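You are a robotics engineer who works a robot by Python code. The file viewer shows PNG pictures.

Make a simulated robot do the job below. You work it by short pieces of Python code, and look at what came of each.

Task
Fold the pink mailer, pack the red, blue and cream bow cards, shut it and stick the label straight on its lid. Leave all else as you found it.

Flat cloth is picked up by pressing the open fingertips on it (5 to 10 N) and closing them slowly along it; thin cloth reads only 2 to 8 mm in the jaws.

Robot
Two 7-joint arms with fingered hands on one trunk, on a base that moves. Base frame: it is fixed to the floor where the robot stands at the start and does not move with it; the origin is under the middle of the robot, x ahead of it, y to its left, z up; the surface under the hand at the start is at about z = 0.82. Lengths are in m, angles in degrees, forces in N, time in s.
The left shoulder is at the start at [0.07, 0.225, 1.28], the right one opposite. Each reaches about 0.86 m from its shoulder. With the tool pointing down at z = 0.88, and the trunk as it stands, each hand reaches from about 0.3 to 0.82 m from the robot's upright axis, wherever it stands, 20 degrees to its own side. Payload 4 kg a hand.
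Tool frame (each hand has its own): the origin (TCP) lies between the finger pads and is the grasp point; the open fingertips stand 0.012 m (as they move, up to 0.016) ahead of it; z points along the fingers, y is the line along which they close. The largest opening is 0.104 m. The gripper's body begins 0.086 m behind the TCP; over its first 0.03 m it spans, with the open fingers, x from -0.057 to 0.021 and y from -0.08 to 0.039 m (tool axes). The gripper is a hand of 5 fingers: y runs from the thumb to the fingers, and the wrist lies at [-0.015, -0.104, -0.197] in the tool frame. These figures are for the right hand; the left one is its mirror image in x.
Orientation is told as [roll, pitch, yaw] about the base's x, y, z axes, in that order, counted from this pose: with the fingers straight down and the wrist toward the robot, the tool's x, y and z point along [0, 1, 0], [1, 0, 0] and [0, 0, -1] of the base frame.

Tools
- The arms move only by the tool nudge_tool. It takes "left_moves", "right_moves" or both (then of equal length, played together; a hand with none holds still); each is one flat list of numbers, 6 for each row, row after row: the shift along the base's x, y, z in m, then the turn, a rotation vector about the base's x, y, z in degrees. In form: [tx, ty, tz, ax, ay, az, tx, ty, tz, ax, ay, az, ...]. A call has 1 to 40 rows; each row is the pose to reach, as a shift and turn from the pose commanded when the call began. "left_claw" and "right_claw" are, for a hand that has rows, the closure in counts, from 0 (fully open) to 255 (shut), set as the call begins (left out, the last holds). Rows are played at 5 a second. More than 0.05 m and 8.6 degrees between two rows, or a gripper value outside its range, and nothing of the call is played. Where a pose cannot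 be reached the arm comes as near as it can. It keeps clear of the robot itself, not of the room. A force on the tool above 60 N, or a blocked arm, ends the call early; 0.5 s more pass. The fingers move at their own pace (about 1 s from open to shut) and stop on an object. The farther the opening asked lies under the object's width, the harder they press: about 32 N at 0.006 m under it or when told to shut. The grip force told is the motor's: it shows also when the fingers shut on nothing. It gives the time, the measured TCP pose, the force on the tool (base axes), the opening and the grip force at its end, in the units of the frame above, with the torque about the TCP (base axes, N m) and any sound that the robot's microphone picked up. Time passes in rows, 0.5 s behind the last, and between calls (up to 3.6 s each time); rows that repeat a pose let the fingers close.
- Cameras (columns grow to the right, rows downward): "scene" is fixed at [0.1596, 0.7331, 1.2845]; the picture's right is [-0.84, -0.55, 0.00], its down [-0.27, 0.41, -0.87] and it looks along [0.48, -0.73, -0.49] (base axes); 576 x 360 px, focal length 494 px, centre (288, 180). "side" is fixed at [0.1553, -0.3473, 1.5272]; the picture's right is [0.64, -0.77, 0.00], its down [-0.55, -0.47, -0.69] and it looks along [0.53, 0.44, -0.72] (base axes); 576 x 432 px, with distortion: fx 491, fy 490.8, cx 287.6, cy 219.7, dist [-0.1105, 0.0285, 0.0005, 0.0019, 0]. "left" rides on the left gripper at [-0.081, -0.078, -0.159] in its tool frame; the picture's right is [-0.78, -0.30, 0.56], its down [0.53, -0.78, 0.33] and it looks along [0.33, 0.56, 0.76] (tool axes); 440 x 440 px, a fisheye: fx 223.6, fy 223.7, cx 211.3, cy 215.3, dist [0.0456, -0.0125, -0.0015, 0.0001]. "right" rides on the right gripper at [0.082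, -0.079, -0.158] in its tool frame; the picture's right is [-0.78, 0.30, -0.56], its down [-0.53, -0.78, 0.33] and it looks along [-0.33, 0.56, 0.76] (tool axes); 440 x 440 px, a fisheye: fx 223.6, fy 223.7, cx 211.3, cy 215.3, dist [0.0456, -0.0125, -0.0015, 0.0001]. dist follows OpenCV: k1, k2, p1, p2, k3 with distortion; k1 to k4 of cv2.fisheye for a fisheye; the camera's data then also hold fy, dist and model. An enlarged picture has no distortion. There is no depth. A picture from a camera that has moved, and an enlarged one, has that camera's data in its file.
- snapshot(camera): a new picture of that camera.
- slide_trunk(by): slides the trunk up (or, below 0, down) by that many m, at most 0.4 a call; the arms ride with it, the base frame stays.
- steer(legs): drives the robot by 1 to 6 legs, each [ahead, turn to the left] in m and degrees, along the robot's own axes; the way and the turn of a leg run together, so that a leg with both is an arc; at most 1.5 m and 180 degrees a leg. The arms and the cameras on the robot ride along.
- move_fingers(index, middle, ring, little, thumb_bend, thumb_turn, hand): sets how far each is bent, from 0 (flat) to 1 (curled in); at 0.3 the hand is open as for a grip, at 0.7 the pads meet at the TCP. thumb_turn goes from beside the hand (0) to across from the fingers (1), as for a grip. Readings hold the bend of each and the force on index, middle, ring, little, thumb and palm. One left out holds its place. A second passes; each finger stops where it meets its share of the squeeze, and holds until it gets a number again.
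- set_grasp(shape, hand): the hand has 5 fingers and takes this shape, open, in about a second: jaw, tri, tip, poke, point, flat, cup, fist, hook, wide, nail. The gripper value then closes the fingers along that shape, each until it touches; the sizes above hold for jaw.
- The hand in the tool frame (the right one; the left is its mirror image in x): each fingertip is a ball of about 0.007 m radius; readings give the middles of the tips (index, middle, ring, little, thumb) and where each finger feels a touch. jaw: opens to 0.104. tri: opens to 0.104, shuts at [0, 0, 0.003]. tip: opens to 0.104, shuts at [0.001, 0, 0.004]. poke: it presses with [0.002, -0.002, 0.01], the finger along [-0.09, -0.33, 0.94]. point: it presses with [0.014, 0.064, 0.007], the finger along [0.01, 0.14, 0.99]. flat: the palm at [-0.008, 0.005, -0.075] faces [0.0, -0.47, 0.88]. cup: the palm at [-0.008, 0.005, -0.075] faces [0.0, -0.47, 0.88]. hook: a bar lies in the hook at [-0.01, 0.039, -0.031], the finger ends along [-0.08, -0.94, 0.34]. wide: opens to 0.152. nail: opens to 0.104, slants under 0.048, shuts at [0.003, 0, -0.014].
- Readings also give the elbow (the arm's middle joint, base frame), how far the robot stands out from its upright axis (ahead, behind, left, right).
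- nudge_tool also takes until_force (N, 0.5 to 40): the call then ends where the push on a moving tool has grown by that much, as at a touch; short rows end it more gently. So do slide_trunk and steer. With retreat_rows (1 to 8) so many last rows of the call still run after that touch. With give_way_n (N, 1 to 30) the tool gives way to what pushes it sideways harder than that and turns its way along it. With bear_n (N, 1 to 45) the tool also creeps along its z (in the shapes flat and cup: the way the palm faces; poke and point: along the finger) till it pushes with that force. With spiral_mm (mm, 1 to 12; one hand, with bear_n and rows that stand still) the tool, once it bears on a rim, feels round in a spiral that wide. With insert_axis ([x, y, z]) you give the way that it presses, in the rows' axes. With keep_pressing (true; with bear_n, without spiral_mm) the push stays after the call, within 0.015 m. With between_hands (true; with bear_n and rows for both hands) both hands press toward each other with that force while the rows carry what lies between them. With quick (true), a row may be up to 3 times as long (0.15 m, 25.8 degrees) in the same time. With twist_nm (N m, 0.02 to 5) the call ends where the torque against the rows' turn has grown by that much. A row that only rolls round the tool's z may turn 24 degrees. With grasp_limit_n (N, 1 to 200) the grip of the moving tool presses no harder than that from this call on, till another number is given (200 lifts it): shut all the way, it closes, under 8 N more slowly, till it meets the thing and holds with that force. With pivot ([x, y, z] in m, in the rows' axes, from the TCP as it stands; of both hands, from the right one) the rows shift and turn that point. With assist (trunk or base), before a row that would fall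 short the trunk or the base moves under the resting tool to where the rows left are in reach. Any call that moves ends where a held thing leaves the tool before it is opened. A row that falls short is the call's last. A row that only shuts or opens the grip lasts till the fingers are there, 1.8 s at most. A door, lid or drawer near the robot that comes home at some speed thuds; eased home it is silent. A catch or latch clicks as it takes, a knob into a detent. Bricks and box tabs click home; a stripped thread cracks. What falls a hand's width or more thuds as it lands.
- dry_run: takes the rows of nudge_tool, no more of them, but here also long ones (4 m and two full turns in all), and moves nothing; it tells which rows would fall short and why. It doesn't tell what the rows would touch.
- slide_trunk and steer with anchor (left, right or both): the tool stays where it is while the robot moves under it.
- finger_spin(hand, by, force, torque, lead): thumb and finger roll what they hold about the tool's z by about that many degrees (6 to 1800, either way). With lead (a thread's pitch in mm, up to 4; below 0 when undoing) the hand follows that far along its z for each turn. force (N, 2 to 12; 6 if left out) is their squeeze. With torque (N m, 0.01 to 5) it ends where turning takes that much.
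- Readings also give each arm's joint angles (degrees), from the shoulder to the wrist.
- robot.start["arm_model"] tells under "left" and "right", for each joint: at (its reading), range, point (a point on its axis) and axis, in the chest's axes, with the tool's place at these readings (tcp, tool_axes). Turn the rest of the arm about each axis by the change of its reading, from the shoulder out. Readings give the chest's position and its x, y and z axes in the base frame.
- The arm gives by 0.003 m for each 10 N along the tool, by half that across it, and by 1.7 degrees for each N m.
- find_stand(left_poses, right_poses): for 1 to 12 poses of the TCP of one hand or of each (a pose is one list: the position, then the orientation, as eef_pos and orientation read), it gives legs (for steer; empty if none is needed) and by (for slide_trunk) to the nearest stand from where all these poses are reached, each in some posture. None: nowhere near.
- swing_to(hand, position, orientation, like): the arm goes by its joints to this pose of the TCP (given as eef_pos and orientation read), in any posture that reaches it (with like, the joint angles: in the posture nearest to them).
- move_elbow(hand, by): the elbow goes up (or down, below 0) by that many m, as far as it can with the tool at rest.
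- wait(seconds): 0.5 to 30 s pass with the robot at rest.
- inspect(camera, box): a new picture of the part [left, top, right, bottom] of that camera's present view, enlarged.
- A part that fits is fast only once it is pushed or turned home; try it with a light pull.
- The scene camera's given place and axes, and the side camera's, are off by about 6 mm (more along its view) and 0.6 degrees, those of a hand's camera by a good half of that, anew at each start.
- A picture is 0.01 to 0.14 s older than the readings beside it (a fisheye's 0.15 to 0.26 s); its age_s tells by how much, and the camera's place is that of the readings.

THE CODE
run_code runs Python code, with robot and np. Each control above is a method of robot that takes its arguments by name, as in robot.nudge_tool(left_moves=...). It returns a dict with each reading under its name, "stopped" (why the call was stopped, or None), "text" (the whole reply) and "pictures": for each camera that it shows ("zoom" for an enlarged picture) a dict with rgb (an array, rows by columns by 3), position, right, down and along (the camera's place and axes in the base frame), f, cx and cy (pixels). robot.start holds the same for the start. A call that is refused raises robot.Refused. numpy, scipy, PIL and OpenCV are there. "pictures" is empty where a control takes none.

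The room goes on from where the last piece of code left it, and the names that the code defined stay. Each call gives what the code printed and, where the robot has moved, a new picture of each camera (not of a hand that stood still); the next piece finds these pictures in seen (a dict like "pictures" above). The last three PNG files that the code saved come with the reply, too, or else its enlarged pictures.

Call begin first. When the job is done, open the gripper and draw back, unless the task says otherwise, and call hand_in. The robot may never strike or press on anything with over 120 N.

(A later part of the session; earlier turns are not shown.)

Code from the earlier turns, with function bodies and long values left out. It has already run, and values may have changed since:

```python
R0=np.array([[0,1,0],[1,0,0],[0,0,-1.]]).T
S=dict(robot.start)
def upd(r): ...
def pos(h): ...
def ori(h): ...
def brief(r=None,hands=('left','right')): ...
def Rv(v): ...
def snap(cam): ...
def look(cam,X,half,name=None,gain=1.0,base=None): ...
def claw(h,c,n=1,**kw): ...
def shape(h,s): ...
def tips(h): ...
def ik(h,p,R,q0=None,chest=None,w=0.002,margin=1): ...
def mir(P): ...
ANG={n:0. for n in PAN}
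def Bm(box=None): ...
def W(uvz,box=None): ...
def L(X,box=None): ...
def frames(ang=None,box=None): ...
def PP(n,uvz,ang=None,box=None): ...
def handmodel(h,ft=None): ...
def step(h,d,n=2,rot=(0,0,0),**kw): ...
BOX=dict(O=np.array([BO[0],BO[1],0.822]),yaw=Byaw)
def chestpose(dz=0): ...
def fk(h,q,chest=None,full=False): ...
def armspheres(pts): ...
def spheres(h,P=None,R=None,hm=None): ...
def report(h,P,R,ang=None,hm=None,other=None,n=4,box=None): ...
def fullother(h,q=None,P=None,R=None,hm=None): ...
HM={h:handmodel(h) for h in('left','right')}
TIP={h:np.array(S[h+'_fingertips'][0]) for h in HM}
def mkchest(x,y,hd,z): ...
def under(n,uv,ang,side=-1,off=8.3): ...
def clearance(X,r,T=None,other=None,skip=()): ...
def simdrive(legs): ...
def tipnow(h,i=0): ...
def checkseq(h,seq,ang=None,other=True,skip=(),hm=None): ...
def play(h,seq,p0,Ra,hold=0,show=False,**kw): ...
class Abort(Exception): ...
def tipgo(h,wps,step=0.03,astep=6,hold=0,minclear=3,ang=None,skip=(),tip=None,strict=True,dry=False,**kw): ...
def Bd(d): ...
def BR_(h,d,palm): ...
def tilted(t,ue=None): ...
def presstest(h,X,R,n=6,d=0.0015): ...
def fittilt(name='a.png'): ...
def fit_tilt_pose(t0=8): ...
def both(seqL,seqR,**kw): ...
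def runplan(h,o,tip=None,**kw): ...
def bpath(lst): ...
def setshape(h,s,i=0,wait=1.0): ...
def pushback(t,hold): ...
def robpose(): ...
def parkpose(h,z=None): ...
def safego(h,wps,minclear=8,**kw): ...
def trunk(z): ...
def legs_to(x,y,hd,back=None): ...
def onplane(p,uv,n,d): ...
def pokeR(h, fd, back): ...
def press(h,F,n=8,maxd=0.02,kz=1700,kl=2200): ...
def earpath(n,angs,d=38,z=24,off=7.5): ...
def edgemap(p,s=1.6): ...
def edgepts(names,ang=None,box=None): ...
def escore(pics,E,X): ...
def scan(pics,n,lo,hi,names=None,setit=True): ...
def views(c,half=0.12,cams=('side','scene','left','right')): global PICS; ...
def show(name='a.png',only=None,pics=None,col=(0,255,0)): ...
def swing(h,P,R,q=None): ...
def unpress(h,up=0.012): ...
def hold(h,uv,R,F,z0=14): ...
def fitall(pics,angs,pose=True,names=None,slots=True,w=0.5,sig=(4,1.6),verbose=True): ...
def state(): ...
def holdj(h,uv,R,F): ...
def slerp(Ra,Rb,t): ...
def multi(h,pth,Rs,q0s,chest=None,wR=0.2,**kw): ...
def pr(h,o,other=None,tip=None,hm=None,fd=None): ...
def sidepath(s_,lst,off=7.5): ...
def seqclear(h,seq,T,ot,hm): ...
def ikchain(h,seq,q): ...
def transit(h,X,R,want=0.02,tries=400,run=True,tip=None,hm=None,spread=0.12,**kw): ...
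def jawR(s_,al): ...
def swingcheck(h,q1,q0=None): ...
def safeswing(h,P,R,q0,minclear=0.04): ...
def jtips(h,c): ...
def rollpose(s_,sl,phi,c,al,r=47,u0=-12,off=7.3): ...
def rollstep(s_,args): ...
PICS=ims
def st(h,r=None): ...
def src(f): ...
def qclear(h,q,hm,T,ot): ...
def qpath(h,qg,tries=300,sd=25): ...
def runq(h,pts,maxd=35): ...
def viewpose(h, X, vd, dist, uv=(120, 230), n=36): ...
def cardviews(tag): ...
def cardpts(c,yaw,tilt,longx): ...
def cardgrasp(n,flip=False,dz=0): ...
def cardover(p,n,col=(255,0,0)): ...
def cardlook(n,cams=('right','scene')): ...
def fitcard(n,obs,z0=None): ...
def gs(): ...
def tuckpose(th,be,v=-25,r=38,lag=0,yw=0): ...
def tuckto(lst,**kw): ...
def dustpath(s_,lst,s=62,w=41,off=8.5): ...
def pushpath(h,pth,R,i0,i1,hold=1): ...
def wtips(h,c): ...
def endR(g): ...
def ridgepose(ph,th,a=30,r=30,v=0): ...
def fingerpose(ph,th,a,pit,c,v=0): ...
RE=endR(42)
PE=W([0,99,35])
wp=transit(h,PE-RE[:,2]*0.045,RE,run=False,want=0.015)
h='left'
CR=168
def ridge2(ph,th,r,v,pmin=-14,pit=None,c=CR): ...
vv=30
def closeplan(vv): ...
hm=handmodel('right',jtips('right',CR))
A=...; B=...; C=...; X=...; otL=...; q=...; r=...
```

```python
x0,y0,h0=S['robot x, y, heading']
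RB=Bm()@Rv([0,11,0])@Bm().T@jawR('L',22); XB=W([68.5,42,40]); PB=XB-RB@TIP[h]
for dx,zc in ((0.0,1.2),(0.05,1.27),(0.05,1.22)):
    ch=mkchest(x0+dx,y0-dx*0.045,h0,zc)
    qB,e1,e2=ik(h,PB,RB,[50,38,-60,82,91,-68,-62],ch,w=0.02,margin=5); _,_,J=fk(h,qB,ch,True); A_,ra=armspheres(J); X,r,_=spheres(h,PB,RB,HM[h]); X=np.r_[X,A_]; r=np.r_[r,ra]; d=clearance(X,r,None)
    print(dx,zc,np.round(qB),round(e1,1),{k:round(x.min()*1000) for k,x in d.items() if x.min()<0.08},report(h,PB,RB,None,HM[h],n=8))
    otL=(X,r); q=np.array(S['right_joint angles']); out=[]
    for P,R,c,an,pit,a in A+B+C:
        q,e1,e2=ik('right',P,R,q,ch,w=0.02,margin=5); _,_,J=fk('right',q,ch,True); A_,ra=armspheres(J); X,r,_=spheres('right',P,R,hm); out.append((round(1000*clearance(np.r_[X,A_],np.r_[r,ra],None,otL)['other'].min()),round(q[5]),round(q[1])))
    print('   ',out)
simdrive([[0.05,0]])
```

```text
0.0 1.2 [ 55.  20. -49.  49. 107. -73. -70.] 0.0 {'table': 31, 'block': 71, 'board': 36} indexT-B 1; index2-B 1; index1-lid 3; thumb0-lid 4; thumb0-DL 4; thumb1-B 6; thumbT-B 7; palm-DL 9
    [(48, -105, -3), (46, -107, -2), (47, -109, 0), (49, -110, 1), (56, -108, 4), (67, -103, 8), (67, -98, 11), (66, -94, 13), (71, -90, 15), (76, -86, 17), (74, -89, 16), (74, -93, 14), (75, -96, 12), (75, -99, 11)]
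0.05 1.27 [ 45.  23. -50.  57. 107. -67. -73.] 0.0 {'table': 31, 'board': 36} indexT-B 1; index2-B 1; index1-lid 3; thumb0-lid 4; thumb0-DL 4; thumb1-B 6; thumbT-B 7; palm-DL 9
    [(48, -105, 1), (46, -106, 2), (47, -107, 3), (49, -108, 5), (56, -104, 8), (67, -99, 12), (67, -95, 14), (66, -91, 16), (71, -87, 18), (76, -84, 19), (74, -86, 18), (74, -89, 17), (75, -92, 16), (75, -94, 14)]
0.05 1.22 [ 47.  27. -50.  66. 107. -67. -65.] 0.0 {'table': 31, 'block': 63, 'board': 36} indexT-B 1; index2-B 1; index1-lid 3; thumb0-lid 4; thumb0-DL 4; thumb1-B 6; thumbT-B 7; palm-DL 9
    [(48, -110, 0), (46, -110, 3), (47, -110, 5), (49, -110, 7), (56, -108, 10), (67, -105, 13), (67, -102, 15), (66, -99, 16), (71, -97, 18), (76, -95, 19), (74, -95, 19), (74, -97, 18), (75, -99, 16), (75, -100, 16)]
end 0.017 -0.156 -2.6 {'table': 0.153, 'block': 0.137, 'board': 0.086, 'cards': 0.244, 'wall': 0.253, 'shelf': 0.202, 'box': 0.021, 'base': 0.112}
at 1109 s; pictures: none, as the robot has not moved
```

```python
trunk(1.23)
transit(h,XB+Bd([0.015,0.03,0.02]),RB,want=0.015)
tipgo(h,[(XB+Bd([0.012,0,0]),RB),(XB+Bd([0.002,0,0]),RB)],0.008,minclear=1)
h='right'; claw(h,CR,4,grasp_limit_n=30); HM[h]=handmodel(h); print(S['right_fingertips'],jtips('right',CR))
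A,B,C=closeplan(22); P,R=A[0][:2]
transit(h,P+[0,0,0.015],R,want=0.015)
views([20,0,110],0.15,('side','scene','left','right')); fitall(PICS,['lid','T']); show('a.png',only=['base','F','B','lid','T','DL','DR','SL','SR']); print(L(tips('left')[0]),L(tips('right')[[0,1,4]]))
```

```text
chest [-0.0308, -0.1524, 1.2309] None
left tip [83.4 72.3 60.8] F [1.0, -0.7, -0.6] ff [0.1, 0.1, 0.0, 0.0, 0.1, 0.1] q [ 58  20 -51  41 111 -76 -77]
left tip [69.4 41.4 38.2] F [0.2, 0.0, -0.2] ff [0.0, 0.1, 0.0, 0.0, 0.1, 0.0] q [ 56  18 -54  43 112 -71 -77]
[[0.0059, 0.0248, 0.0047], [-0.0108, 0.0253, 0.0042], [-0.0286, 0.0246, 0.0006], [-0.043, 0.0272, -0.0127], [0.0008, -0.0259, 0.0029]] [[ 0.006   0.0243  0.0044]
 [-0.0111  0.0246  0.0035]
 [-0.0271  0.0257  0.0007]
 [-0.0429  0.0274 -0.012 ]
 [-0.0004 -0.0255  0.003 ]]
right tip [ 84.1  25.8 198.8] F [-0.5, 0.0, 0.0] ff [0.0, 0.1, 0.0, 0.0, 0.0, 0.1] q [ 83   8 -76  74  60 -88  57]
BOX [ 0.5093 -0.1673  0.822 ] 3.61 edge u -100.2 {'F': 88.0, 'B': 89.3, 'BL': 93.4, 'BR': 96.0, 'FL': 96.2, 'FR': 90.8, 'lid': 1.5, 'DL': 84.7, 'DR': 85.3, 'T': 71.2, 'SL': 90.2, 'PL': 90.0, 'IL': 90.0, 'SR': 90.0, 'PR': 90.0, 'IR': 90.0}
[69.3951 40.8785 37.6149] [[ 83.2409  25.0713 198.8001]
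 [ 83.8612   8.3731 199.2176]
 [ 34.5602  19.9839 213.0844]]
at 1119 s; pictures: scene, right, left, side, a.png
```

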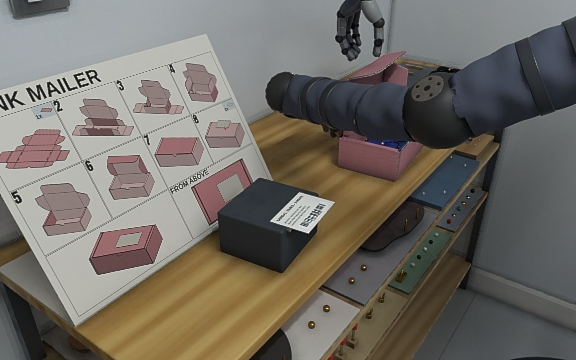

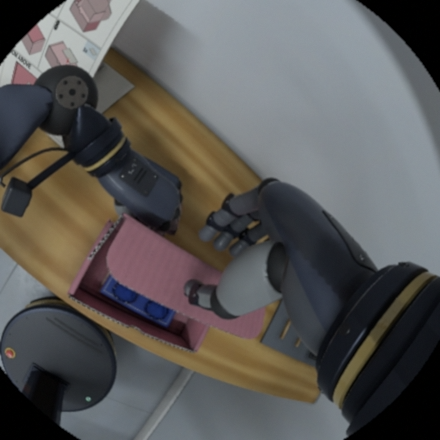

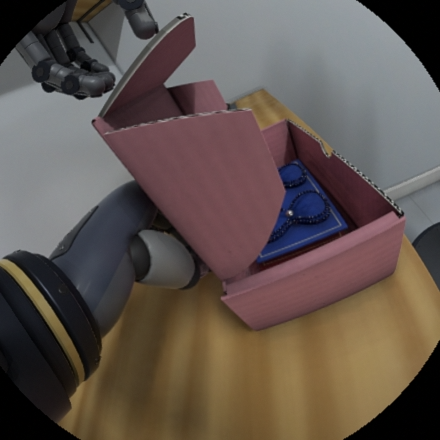

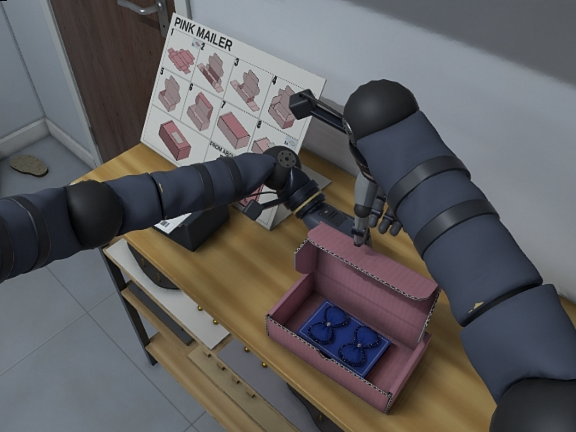

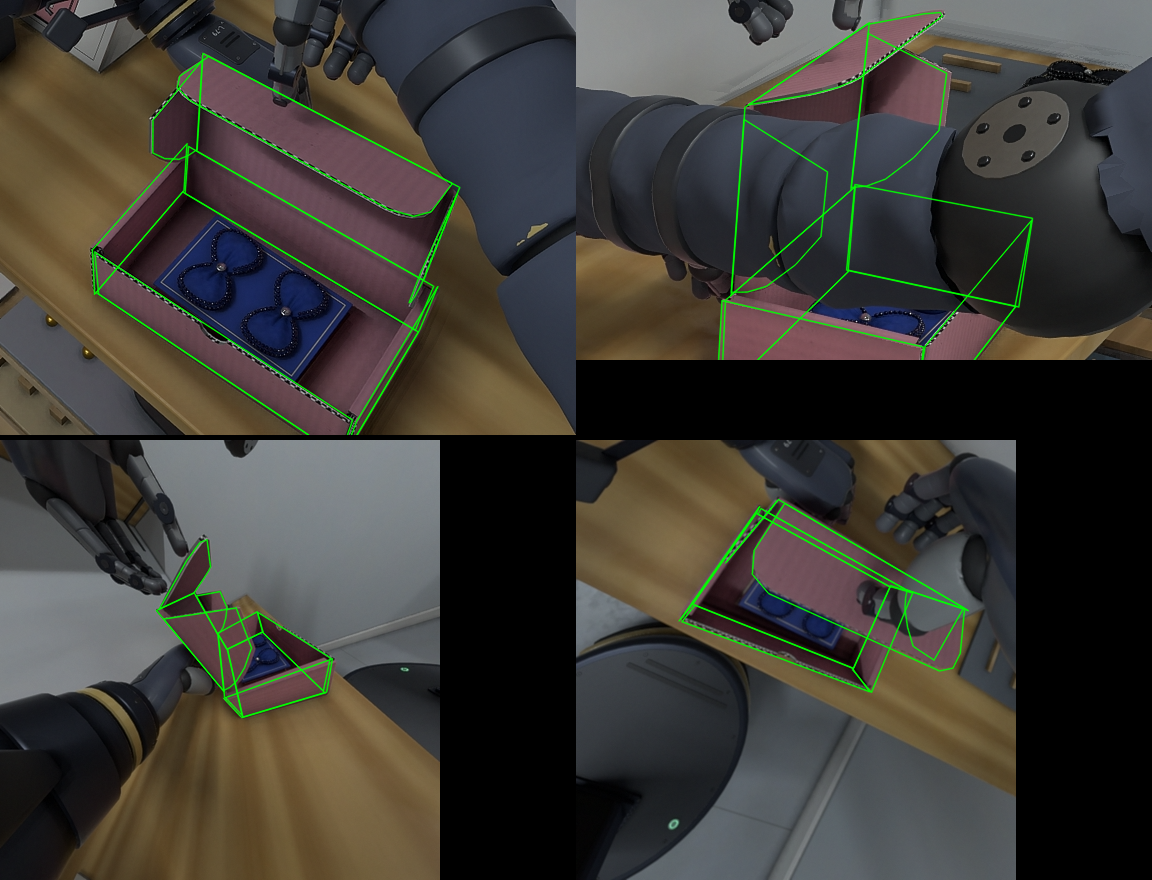

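```python
A,B,C=closeplan(22)
def runc(seq,hold=1,step=0.006):
    r=tipgo('right',[(p[0],p[1]) for p in seq],step,3,minclear=None,hold=hold); ANG.update(seq[-1][3]); print('   left',S['left_wrist_force'],S['left_finger forces']); brief(r,()); return r
def lidlook(fit=('lid','T')):
    global PICS
    PICS=[look('side',W([0,0,90]),0.14),snap('left'),look('left',W([-20,60,90]),0.07),look('right',W([0,0,90]),0.14)]
    if fit: fitall(PICS,list(fit))
    show('a.png',only=['base','F','B','lid','T','DL','DR','SL','SR'])
runc(A[:4]); lidlook()
```

```text
right tip [ 19.6  29.7 152.5] F [1.7, 0.4, 3.3] ff [3.2, 0.9, 0.2, 0.0, 2.3, 0.0] q [ 77  14 -79  91  56 -89  68]
   left [-0.5, -0.4, -0.1] [0.0, 0.1, 0.1, 0.0, 0.0, 0.0]
t=1122.7 stopped=None
   > right joints allow a turn about the tool's z of: [90.0, -130.0]
BOX [ 0.504  -0.1671  0.822 ] 3.59 edge u -95.0 {'F': 88.0, 'B': 89.3, 'BL': 93.4, 'BR': 96.0, 'FL': 96.2, 'FR': 90.8, 'lid': 27.2, 'DL': 84.7, 'DR': 85.3, 'T': 84.8, 'SL': 90.2, 'PL': 90.0, 'IL': 90.0, 'SR': 90.0, 'PR': 90.0, 'IR': 90.0}
at 1123 s; pictures: scene, right, side, a.png
```

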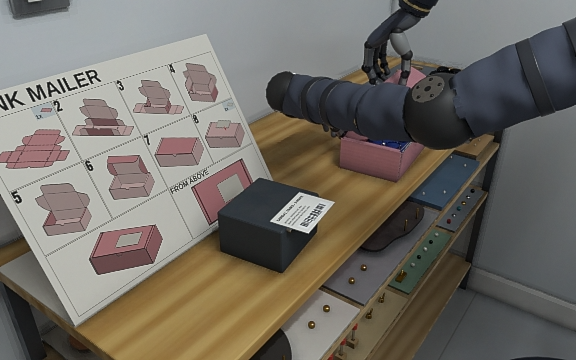

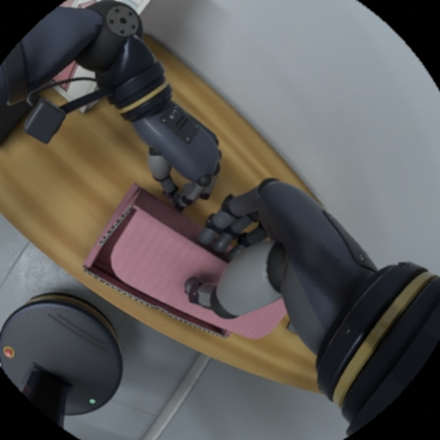

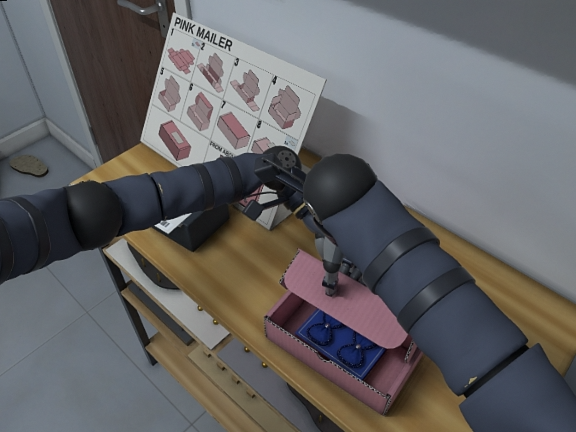

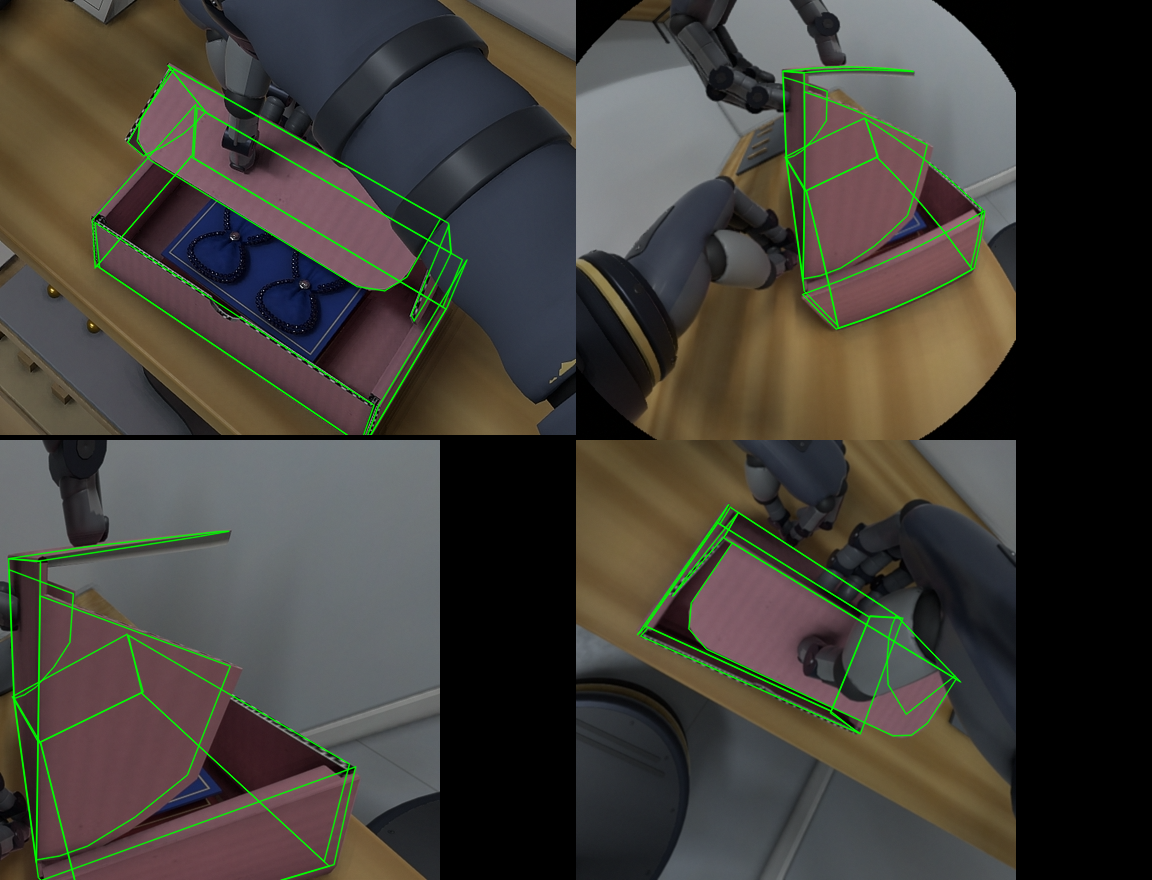

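```python
BOX['O']=np.array([0.5093,-0.1673,0.822]); BOX['yaw']=3.6; BOX0=dict(BOX)
A,B,C=closeplan(22)
runc(A[4:6]); ANG.update(DL=89,DR=89); lidlook()
```

```text
right tip [ -5.6  27.3 125.9] F [-0.9, 0.4, 3.8] ff [2.2, 1.1, 0.1, 0.1, 1.7, 0.0] q [ 72  18 -87 108  34 -88  83]
   left [0.2, 0.7, 0.0] [0.0, 0.0, 0.0, 0.0, 0.0, 0.1]
t=1125.0 stopped=None
   > right joints allow a turn about the tool's z of: [100.0, -230.0]
BOX [ 0.5032 -0.1672  0.822 ] 3.6 edge u -94.2 {'F': 88.0, 'B': 89.3, 'BL': 93.4, 'BR': 96.0, 'FL': 96.2, 'FR': 90.8, 'lid': 51.3, 'DL': 89.0, 'DR': 89.0, 'T': 87.3, 'SL': 90.2, 'PL': 90.0, 'IL': 90.0, 'SR': 90.0, 'PR': 90.0, 'IR': 90.0}
at 1125 s; pictures: scene, right, side, a.png
```

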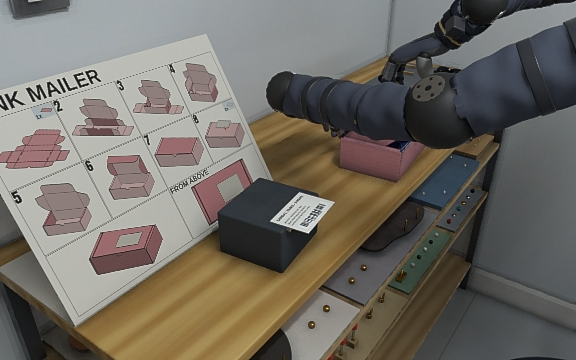

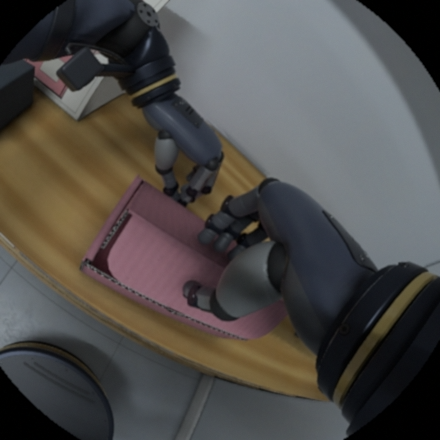

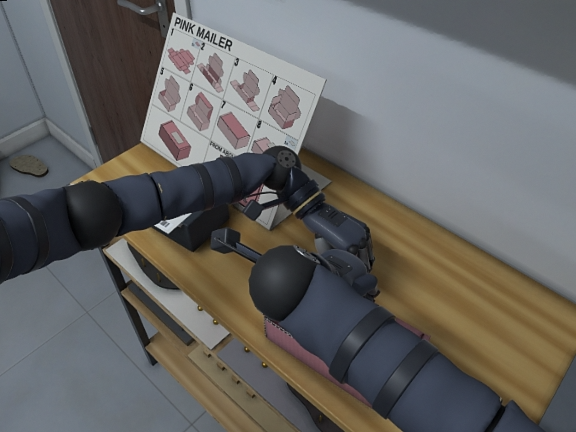

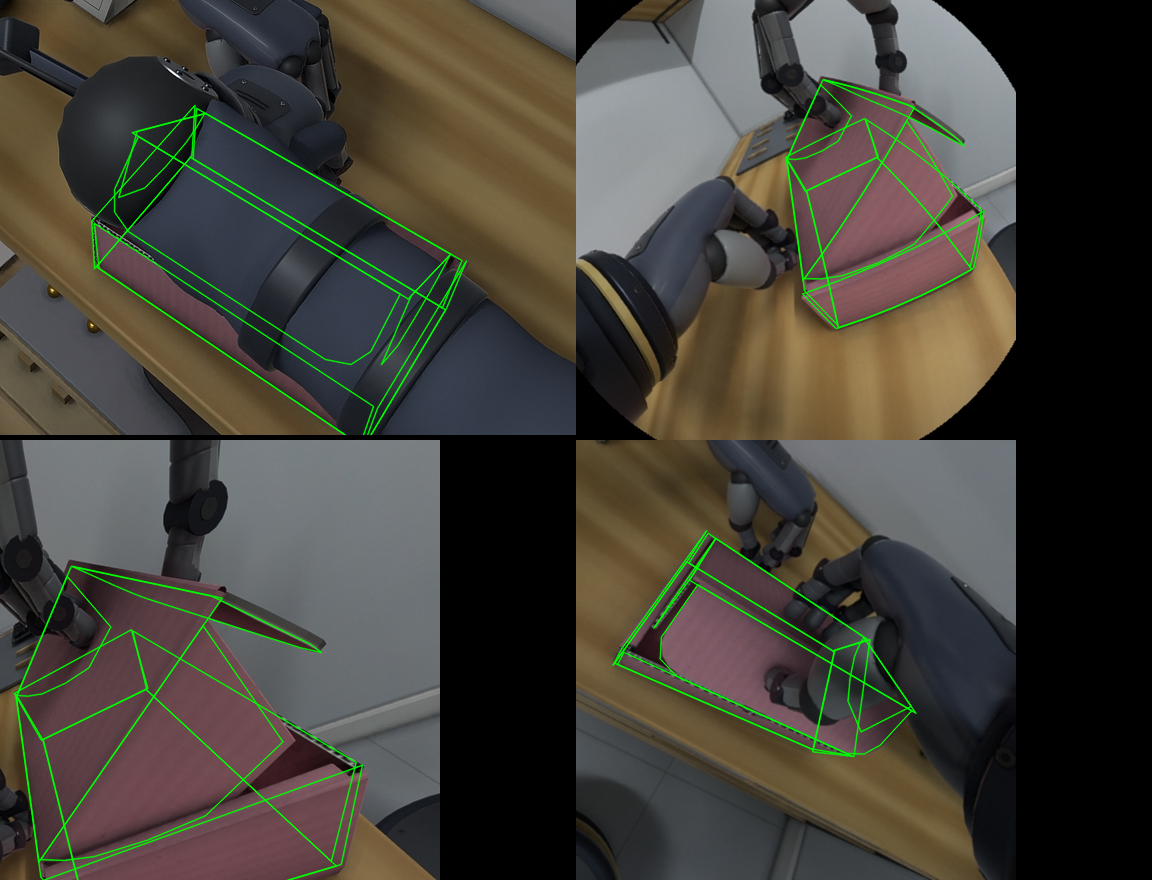

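```python
step('left',Bd([-0.007,0,0]),1)
BOX['O']=BOX['O']+Bd([0.002,0,0])
A,B,C=closeplan(22)
runc(B[:2]+[ridge2(57,113,30,22)],hold=0,step=0.008); lidlook()
print('tip',L(PP('T',[294,22,-1.5])))
```

```text
t=1127.2 stopped=stopped in row 6 (right hand): the held thing left the tool; the commanded pose is now the measured one
 right p=[0.4764, -0.1461, 0.9411] o=[0.0, -14.9, 3.6] F=[-3.1, -0.1, 2.3] open=0.0369 ff=[0.0, 0.0, 0.0, 0.0, 3.4, 0.1]
   > right joints allow a turn about the tool's z of: [90.0, -70.0]
   > stopped in row 6 (right hand): the held thing left the tool; the commanded pose is now the measured one
right tip [ -2.5  28.9 121.5] F [-3.1, -0.1, 2.3] ff [0.0, 0.0, 0.0, 0.0, 3.4, 0.1] q [ 71  19 -94 113  17 -88  91]
Traceback (most recent call last):
  File "code181", line 4, in <module>
    runc(B[:2]+[ridge2(57,113,30,22)],hold=0,step=0.008); lidlook()
    ~~~~^^^^^^^^^^^^^^^^^^^^^^^^^^^^^^^^^^^^^^^^^^^^^^^^
  File "code179", line 3, in runc
    r=tipgo('right',[(p[0],p[1]) for p in seq],step,3,minclear=None,hold=hold); ANG.update(seq[-1][3]); print('   left',S['left_wrist_force'],S['left_finger forces']); brief(r,()); return r
  File "code33", line 40, in tipgo
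    if strict and bad(r) and not(kw.get('until_force') and r['stopped'] and 'as much as was asked' in r['stopped']): raise Abort(r['stopped'] or 'reach')
                                                                                                                     ^^^^^^^^^^^^^^^^^^^^^^^^^^^^^^^^^^^^
Abort: stopped in row 6 (right hand): the held thing left the tool; the commanded pose is now the measured one
at 1127 s; pictures: scene, right, left, side
```

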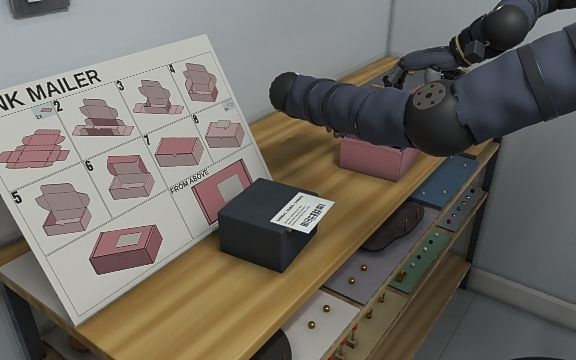

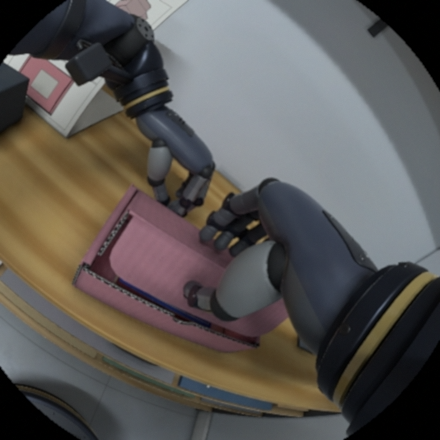

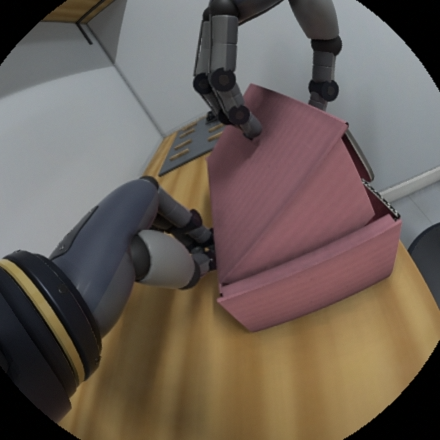

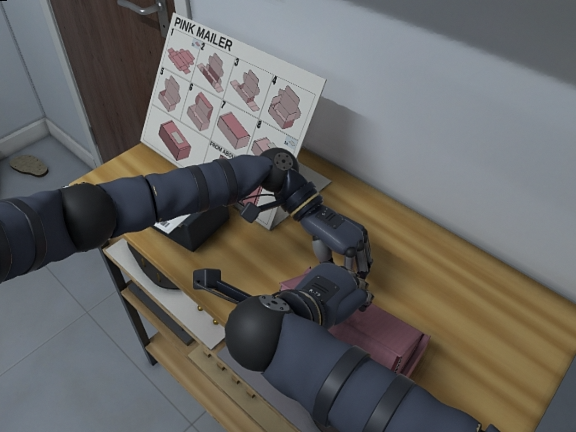

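```python
ANG.update(lid=55,T=102); lidlook()
print('tip',L(PP('T',[294,22,-1.5])),S['left_wrist_force'],S['left_finger forces'],L(tips('left')[0]))
Rp,t=frames()['T']; print((tips('right')[4]-t)@Rp*1000); Rp,t=frames()['lid']; print((tips('right')[0]-t)@Rp*1000)
```

```text
BOX [ 0.504  -0.1659  0.822 ] 3.41 edge u -94.9 {'F': 88.0, 'B': 89.3, 'BL': 93.4, 'BR': 96.0, 'FL': 96.2, 'FR': 90.8, 'lid': 57.2, 'DL': 89.0, 'DR': 89.0, 'T': 102.8, 'SL': 90.2, 'PL': 90.0, 'IL': 90.0, 'SR': 90.0, 'PR': 90.0, 'IR': 90.0}
tip [-57.4     22.      72.9248] [2.8, -0.2, 0.0] [0.0, 0.0, 0.1, 0.0, 0.0, 0.0] [68.3253 39.599  39.2231]
[257.541   20.9202  -8.7144]
[205.3883  27.6844 -14.9602]
at 1127 s; pictures: a.png
```

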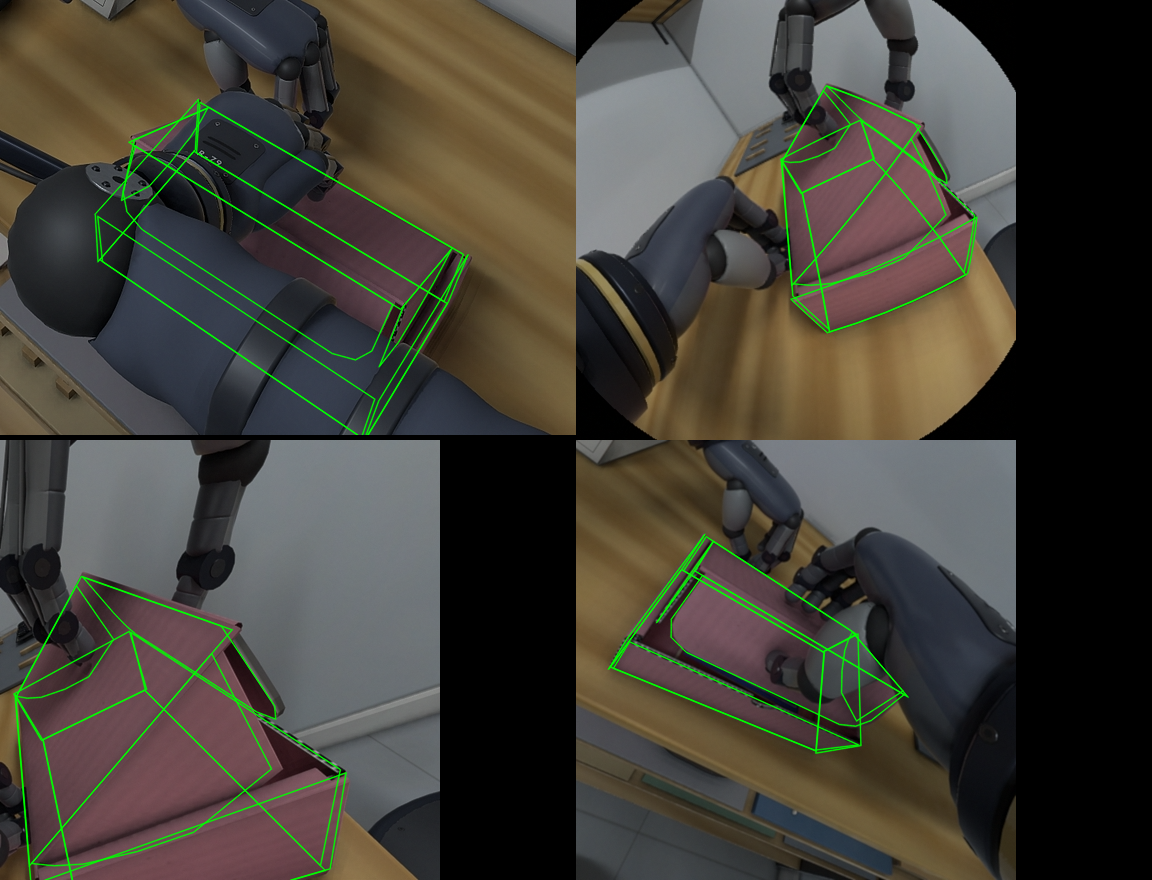

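```python
def runc(seq,hold=0,step=0.006):
    for p in seq:
        for k in range(3):
            r=tipgo('right',[(p[0],p[1])],step,3,minclear=None,hold=hold,strict=False)
            if not r['stopped']: break
            if 'left the tool' not in r['stopped']: raise Abort(r['stopped'])
    ANG.update(seq[-1][3]); print('   left',S['left_wrist_force'],S['left_finger forces'])
runc([ridge2(56,116,21,22)])
PICS=[snap('left'),look('right',W([0,0,90]),0.14)]; ANG.update(lid=57,T=112); fitall(PICS,['lid','T'],pose=False); tp=L(PP('T',[294,22,-1.5])); print('tip',tp)
if tp[0]>-54:
    runc([ridge2(67,115,21,22)])
lidlook(); print('tip',L(PP('T',[294,22,-1.5])))
```

```text
right tip [  3.3  28.5 113.2] F [-4.6, -0.9, 5.3] ff [0.2, 2.7, 0.0, 0.0, 4.9, 0.0] q [ 71  18 -90 108  29 -86  85]
   left [2.5, 0.1, -1.6] [0.0, 0.0, 0.1, 0.1, 0.1, 0.0]
BOX [ 0.504  -0.1659  0.822 ] 3.41 edge u -94.9 {'F': 88.0, 'B': 89.3, 'BL': 93.4, 'BR': 96.0, 'FL': 96.2, 'FR': 90.8, 'lid': 57.5, 'DL': 89.0, 'DR': 89.0, 'T': 103.8, 'SL': 90.2, 'PL': 90.0, 'IL': 90.0, 'SR': 90.0, 'PR': 90.0, 'IR': 90.0}
tip [-56.5272  22.      72.0885]
BOX [ 0.5037 -0.1662  0.822 ] 3.23 edge u -94.6 {'F': 88.0, 'B': 89.3, 'BL': 93.4, 'BR': 96.0, 'FL': 96.2, 'FR': 90.8, 'lid': 57.4, 'DL': 89.0, 'DR': 89.0, 'T': 104.5, 'SL': 90.2, 'PL': 90.0, 'IL': 90.0, 'SR': 90.0, 'PR': 90.0, 'IR': 90.0}
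tip [-55.8176  22.      71.9582]
at 1129 s; pictures: scene, right, side, a.png
```

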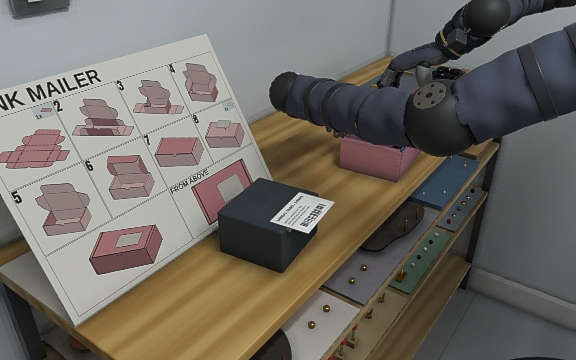

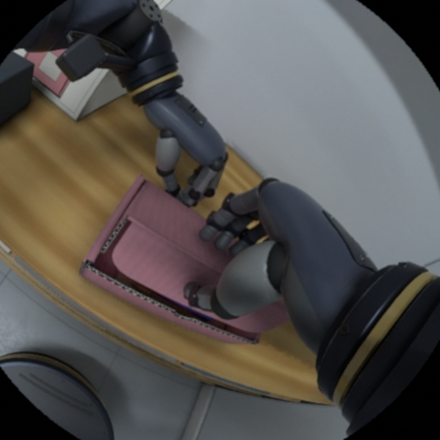

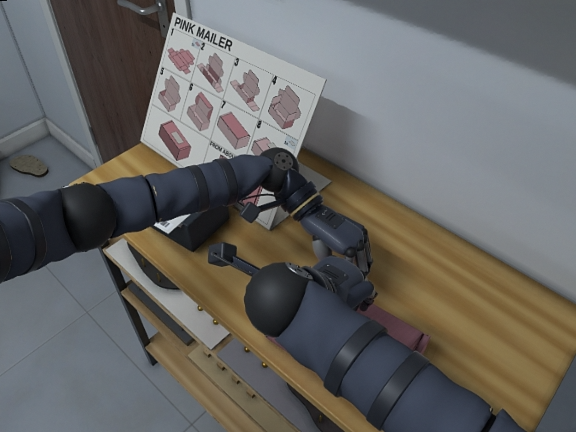

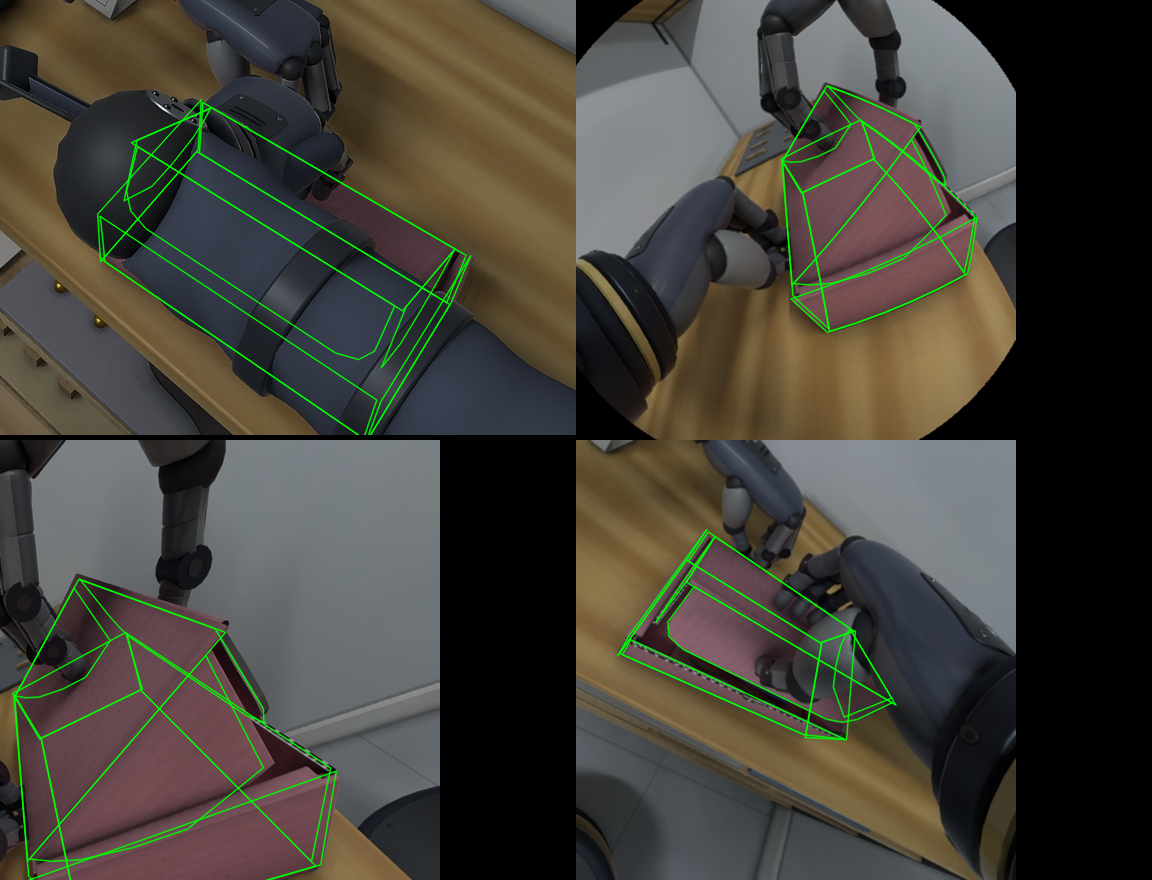

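```python
Pc,Rc_=ridge2(56,116,21,22)[:2]
Pc=Pc+Bd([0.004,0,-0.0008])
runc([(Pc,Rc_,CR,{})])
PICS=[snap('left'),look('right',W([0,0,90]),0.14)]; ANG.update(lid=57,T=111); fitall(PICS,['lid','T'],pose=False); tp=L(PP('T',[294,22,-1.5])); print('tip',tp)
def abouthinge(P,R,deg):
    H=W([59,0,63]); Q=Rv(Bd([0,-1,0])*deg); return H+Q@(P-H),Q@R
if tp[0]>-54.5:
    P2,R2=abouthinge(Pc,Rc_,10); runc([(P2,R2,CR,{'lid':67})])
lidlook(); print('tip',L(PP('T',[294,22,-1.5])))
```

```text
right tip [  7.5  27.9 111.8] F [-4.5, -1.5, 4.3] ff [0.0, 3.1, 0.0, 0.0, 6.0, 0.0] q [ 71  18 -89 108  29 -86  85]
   left [3.3, -0.6, -1.1] [0.0, 0.1, 0.1, 0.0, 0.0, 0.0]
BOX [ 0.5037 -0.1662  0.822 ] 3.23 edge u -94.6 {'F': 88.0, 'B': 89.3, 'BL': 93.4, 'BR': 96.0, 'FL': 96.2, 'FR': 90.8, 'lid': 57.0, 'DL': 89.0, 'DR': 89.0, 'T': 109.8, 'SL': 90.2, 'PL': 90.0, 'IL': 90.0, 'SR': 90.0, 'PR': 90.0, 'IR': 90.0}
tip [-50.7353  22.      71.1058]
right tip [ -1.2  27.5 101.9] F [-4.3, -2.0, 3.8] ff [0.3, 2.6, 0.0, 0.1, 6.1, 0.0] q [ 69  18 -96 112  14 -87  92]
   left [3.3, 0.4, -0.5] [0.0, 0.0, 0.0, 0.1, 0.0, 0.0]
BOX [ 0.5033 -0.166   0.822 ] 3.16 edge u -94.2 {'F': 88.0, 'B': 89.3, 'BL': 93.4, 'BR': 96.0, 'FL': 96.2, 'FR': 90.8, 'lid': 61.8, 'DL': 89.0, 'DR': 89.0, 'T': 109.7, 'SL': 90.2, 'PL': 90.0, 'IL': 90.0, 'SR': 90.0, 'PR': 90.0, 'IR': 90.0}
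tip [-51.069   22.      61.9066]
at 1131 s; pictures: scene, right, side, a.png
```

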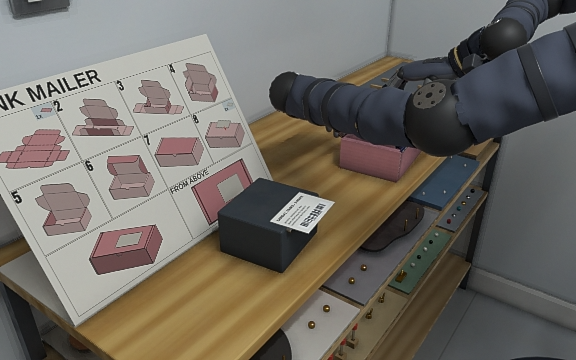

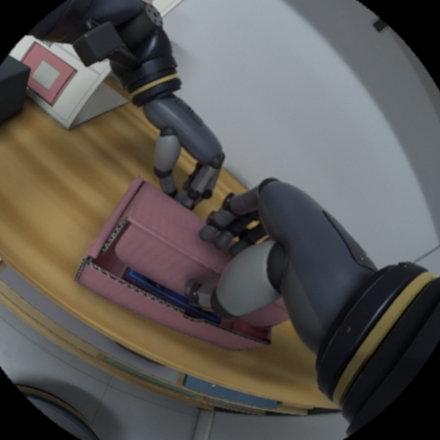

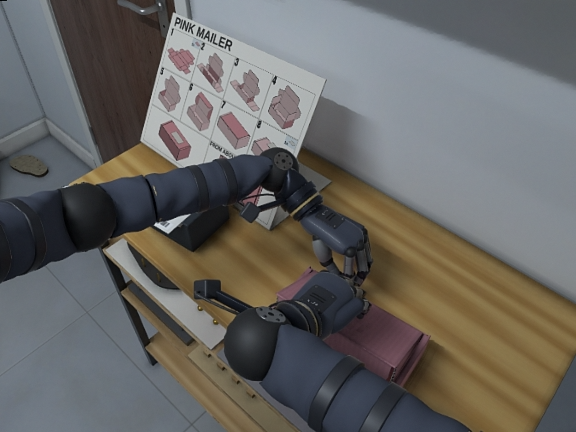

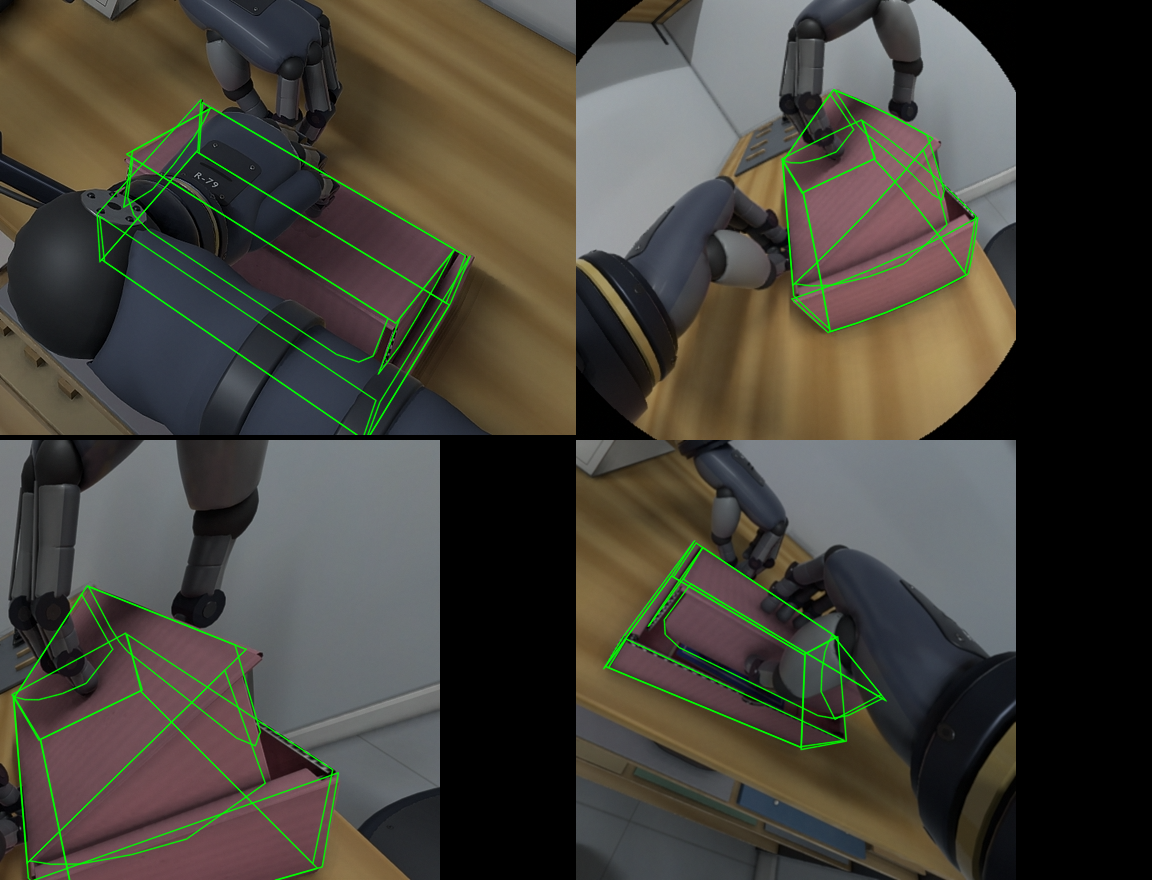

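```python
seq=[ridge2(71,110,21,22)]+[fingerpose(*a,CR,22) for a in [(77,99,36,13),(83,95,34,7),(88,90,32,2)]]
runc(seq); lidlook(('lid',)); brief()
```

```text
right tip [-6.2 27.9 97.9] F [0.7, -0.1, 3.7] ff [0.9, 5.1, 0.0, 0.0, 4.4, 0.0] q [ 67  18 -99 113   6 -89  96]
right tip [-14.5  27.7  90.3] F [-0.4, 0.5, 2.7] ff [0.0, 4.8, 0.1, 0.0, 2.4, 0.1] q [ 68  18 -96 113  15 -88  93]
right tip [-18.8  29.   81.4] F [0.7, -0.2, 1.4] ff [0.0, 1.2, 0.1, 0.0, 0.0, 0.0] q [ 68  18 -94 111  22 -87  90]
right tip [-20.1  26.7  76.3] F [1.4, 0.3, 2.1] ff [1.2, 0.5, 0.0, 0.1, 0.1, 0.0] q [ 68  18 -92 109  28 -86  87]
   left [0.5, 0.3, -0.3] [0.0, 0.0, 0.0, 0.1, 0.0, 0.0]
BOX [ 0.5001 -0.1667  0.822 ] 2.19 edge u -91.0 {'F': 88.0, 'B': 89.3, 'BL': 93.4, 'BR': 96.0, 'FL': 96.2, 'FR': 90.8, 'lid': 85.4, 'DL': 89.0, 'DR': 89.0, 'T': 90.0, 'SL': 90.2, 'PL': 90.0, 'IL': 90.0, 'SR': 90.0, 'PR': 90.0, 'IR': 90.0}
t=1134.4 stopped=None
 left p=[0.5765, -0.1164, 0.8621] o=[-11.8, -21.6, -81.9] F=[0.5, 0.3, -0.3] open=0.0 ff=[0.0, 0.0, 0.0, 0.1, 0.0, 0.0]
 right p=[0.4569, -0.1475, 0.9012] o=[-0.4, -2.0, 3.3] F=[1.4, 0.3, 2.1] open=0.0357 ff=[1.2, 0.5, 0.0, 0.1, 0.1, 0.0]
at 1134 s; pictures: scene, right, side, a.png
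```

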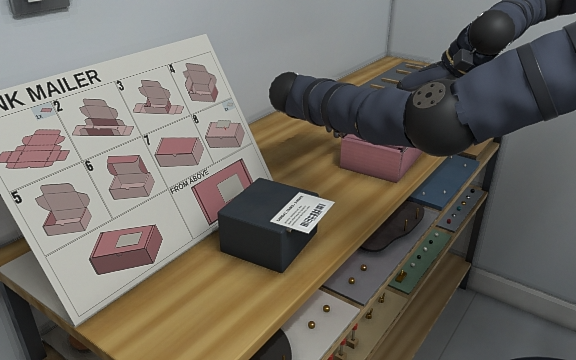

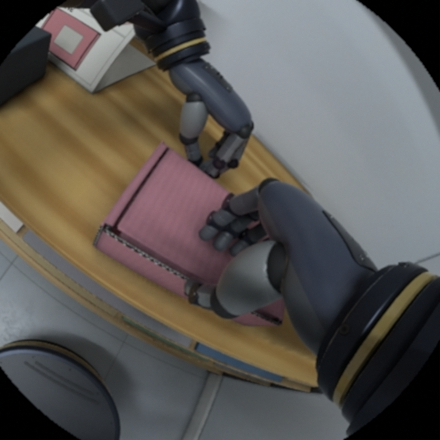

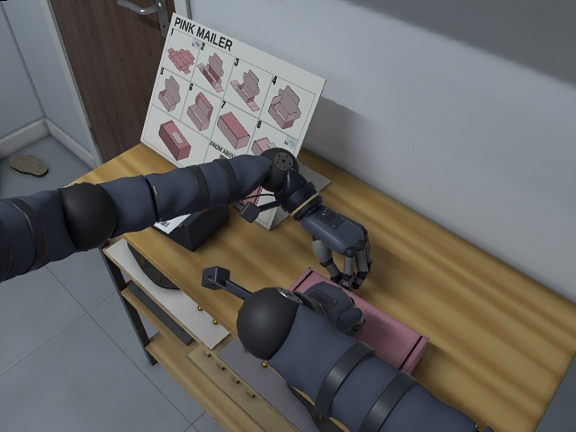

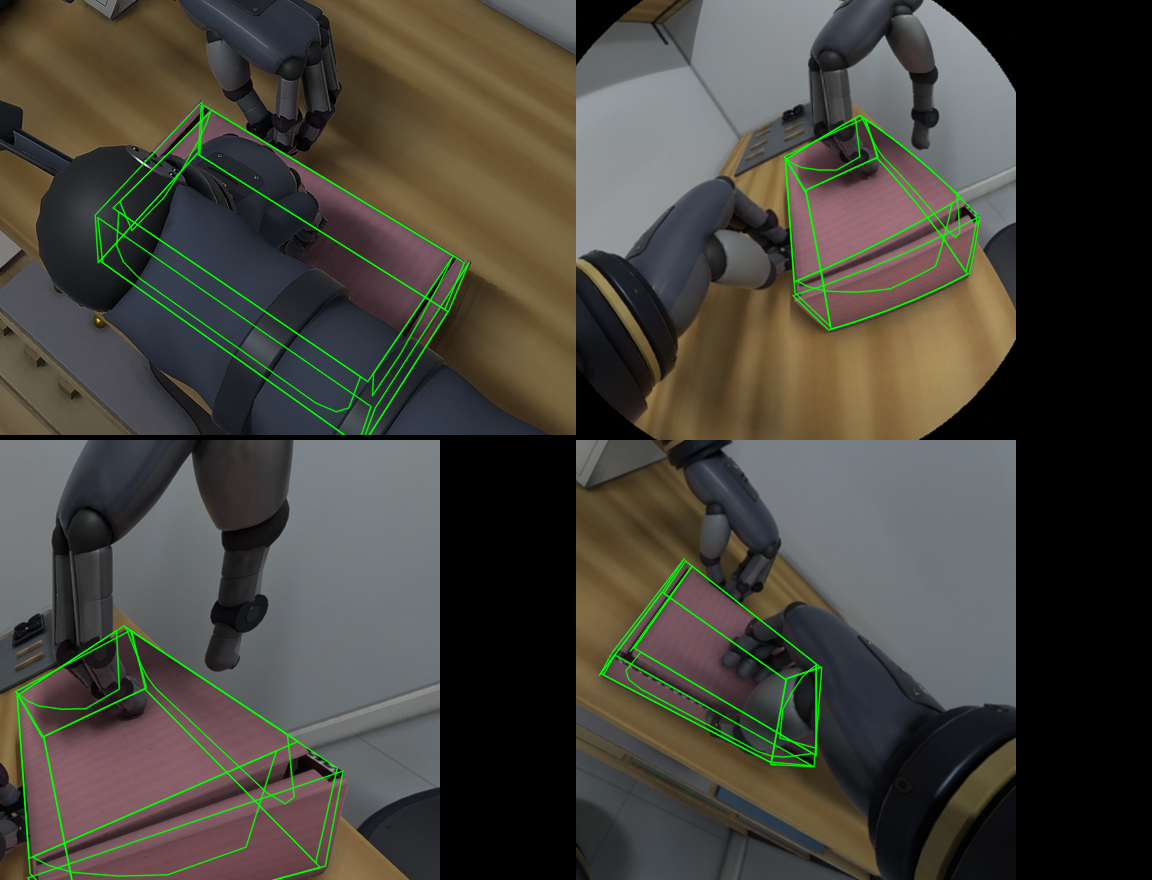

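```python
for k in range(4):
    r=step('right',[0,0,-0.002],3); print(np.round(L(tips('right')[[0,1,4]]),1).tolist(),S['right_mean force'],S['right_finger forces']); brief(r,())
    if S['right_mean force'][2]>7 or L(tips('right')[0])[2]<70: break
ANG['lid']=90; lidlook(('lid',))
```

```text
[[-17.4, 27.0, 72.2], [-16.6, 10.3, 71.7], [-66.9, 20.2, 70.7]] [0.38, 0.5, 2.21] [0.1, 2.2, 0.0, 0.0, 0.1, 0.0]
t=1135.3 stopped=None
   > right joints allow a turn about the tool's z of: [100.0, -230.0]
[[-19.7, 26.9, 71.6], [-18.8, 10.2, 70.9], [-69.1, 20.0, 69.9]] [0.09, -0.07, 2.65] [0.0, 1.7, 0.1, 0.0, 0.0, 0.1]
t=1136.0 stopped=None
   > right joints allow a turn about the tool's z of: [100.0, -230.0]
[[-18.0, 28.3, 69.5], [-17.0, 11.6, 68.8], [-67.3, 21.5, 67.8]] [-0.24, -0.06, 2.29] [2.3, 0.0, 0.1, 0.0, 0.0, 0.0]
t=1136.9 stopped=None
   > right joints allow a turn about the tool's z of: [100.0, -230.0]
BOX [ 0.5014 -0.1651  0.822 ] 2.09 edge u -92.3 {'F': 88.0, 'B': 89.3, 'BL': 93.4, 'BR': 96.0, 'FL': 96.2, 'FR': 90.8, 'lid': 86.9, 'DL': 89.0, 'DR': 89.0, 'T': 90.0, 'SL': 90.2, 'PL': 90.0, 'IL': 90.0, 'SR': 90.0, 'PR': 90.0, 'IR': 90.0}
at 1137 s; pictures: scene, right, side, a.png
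```

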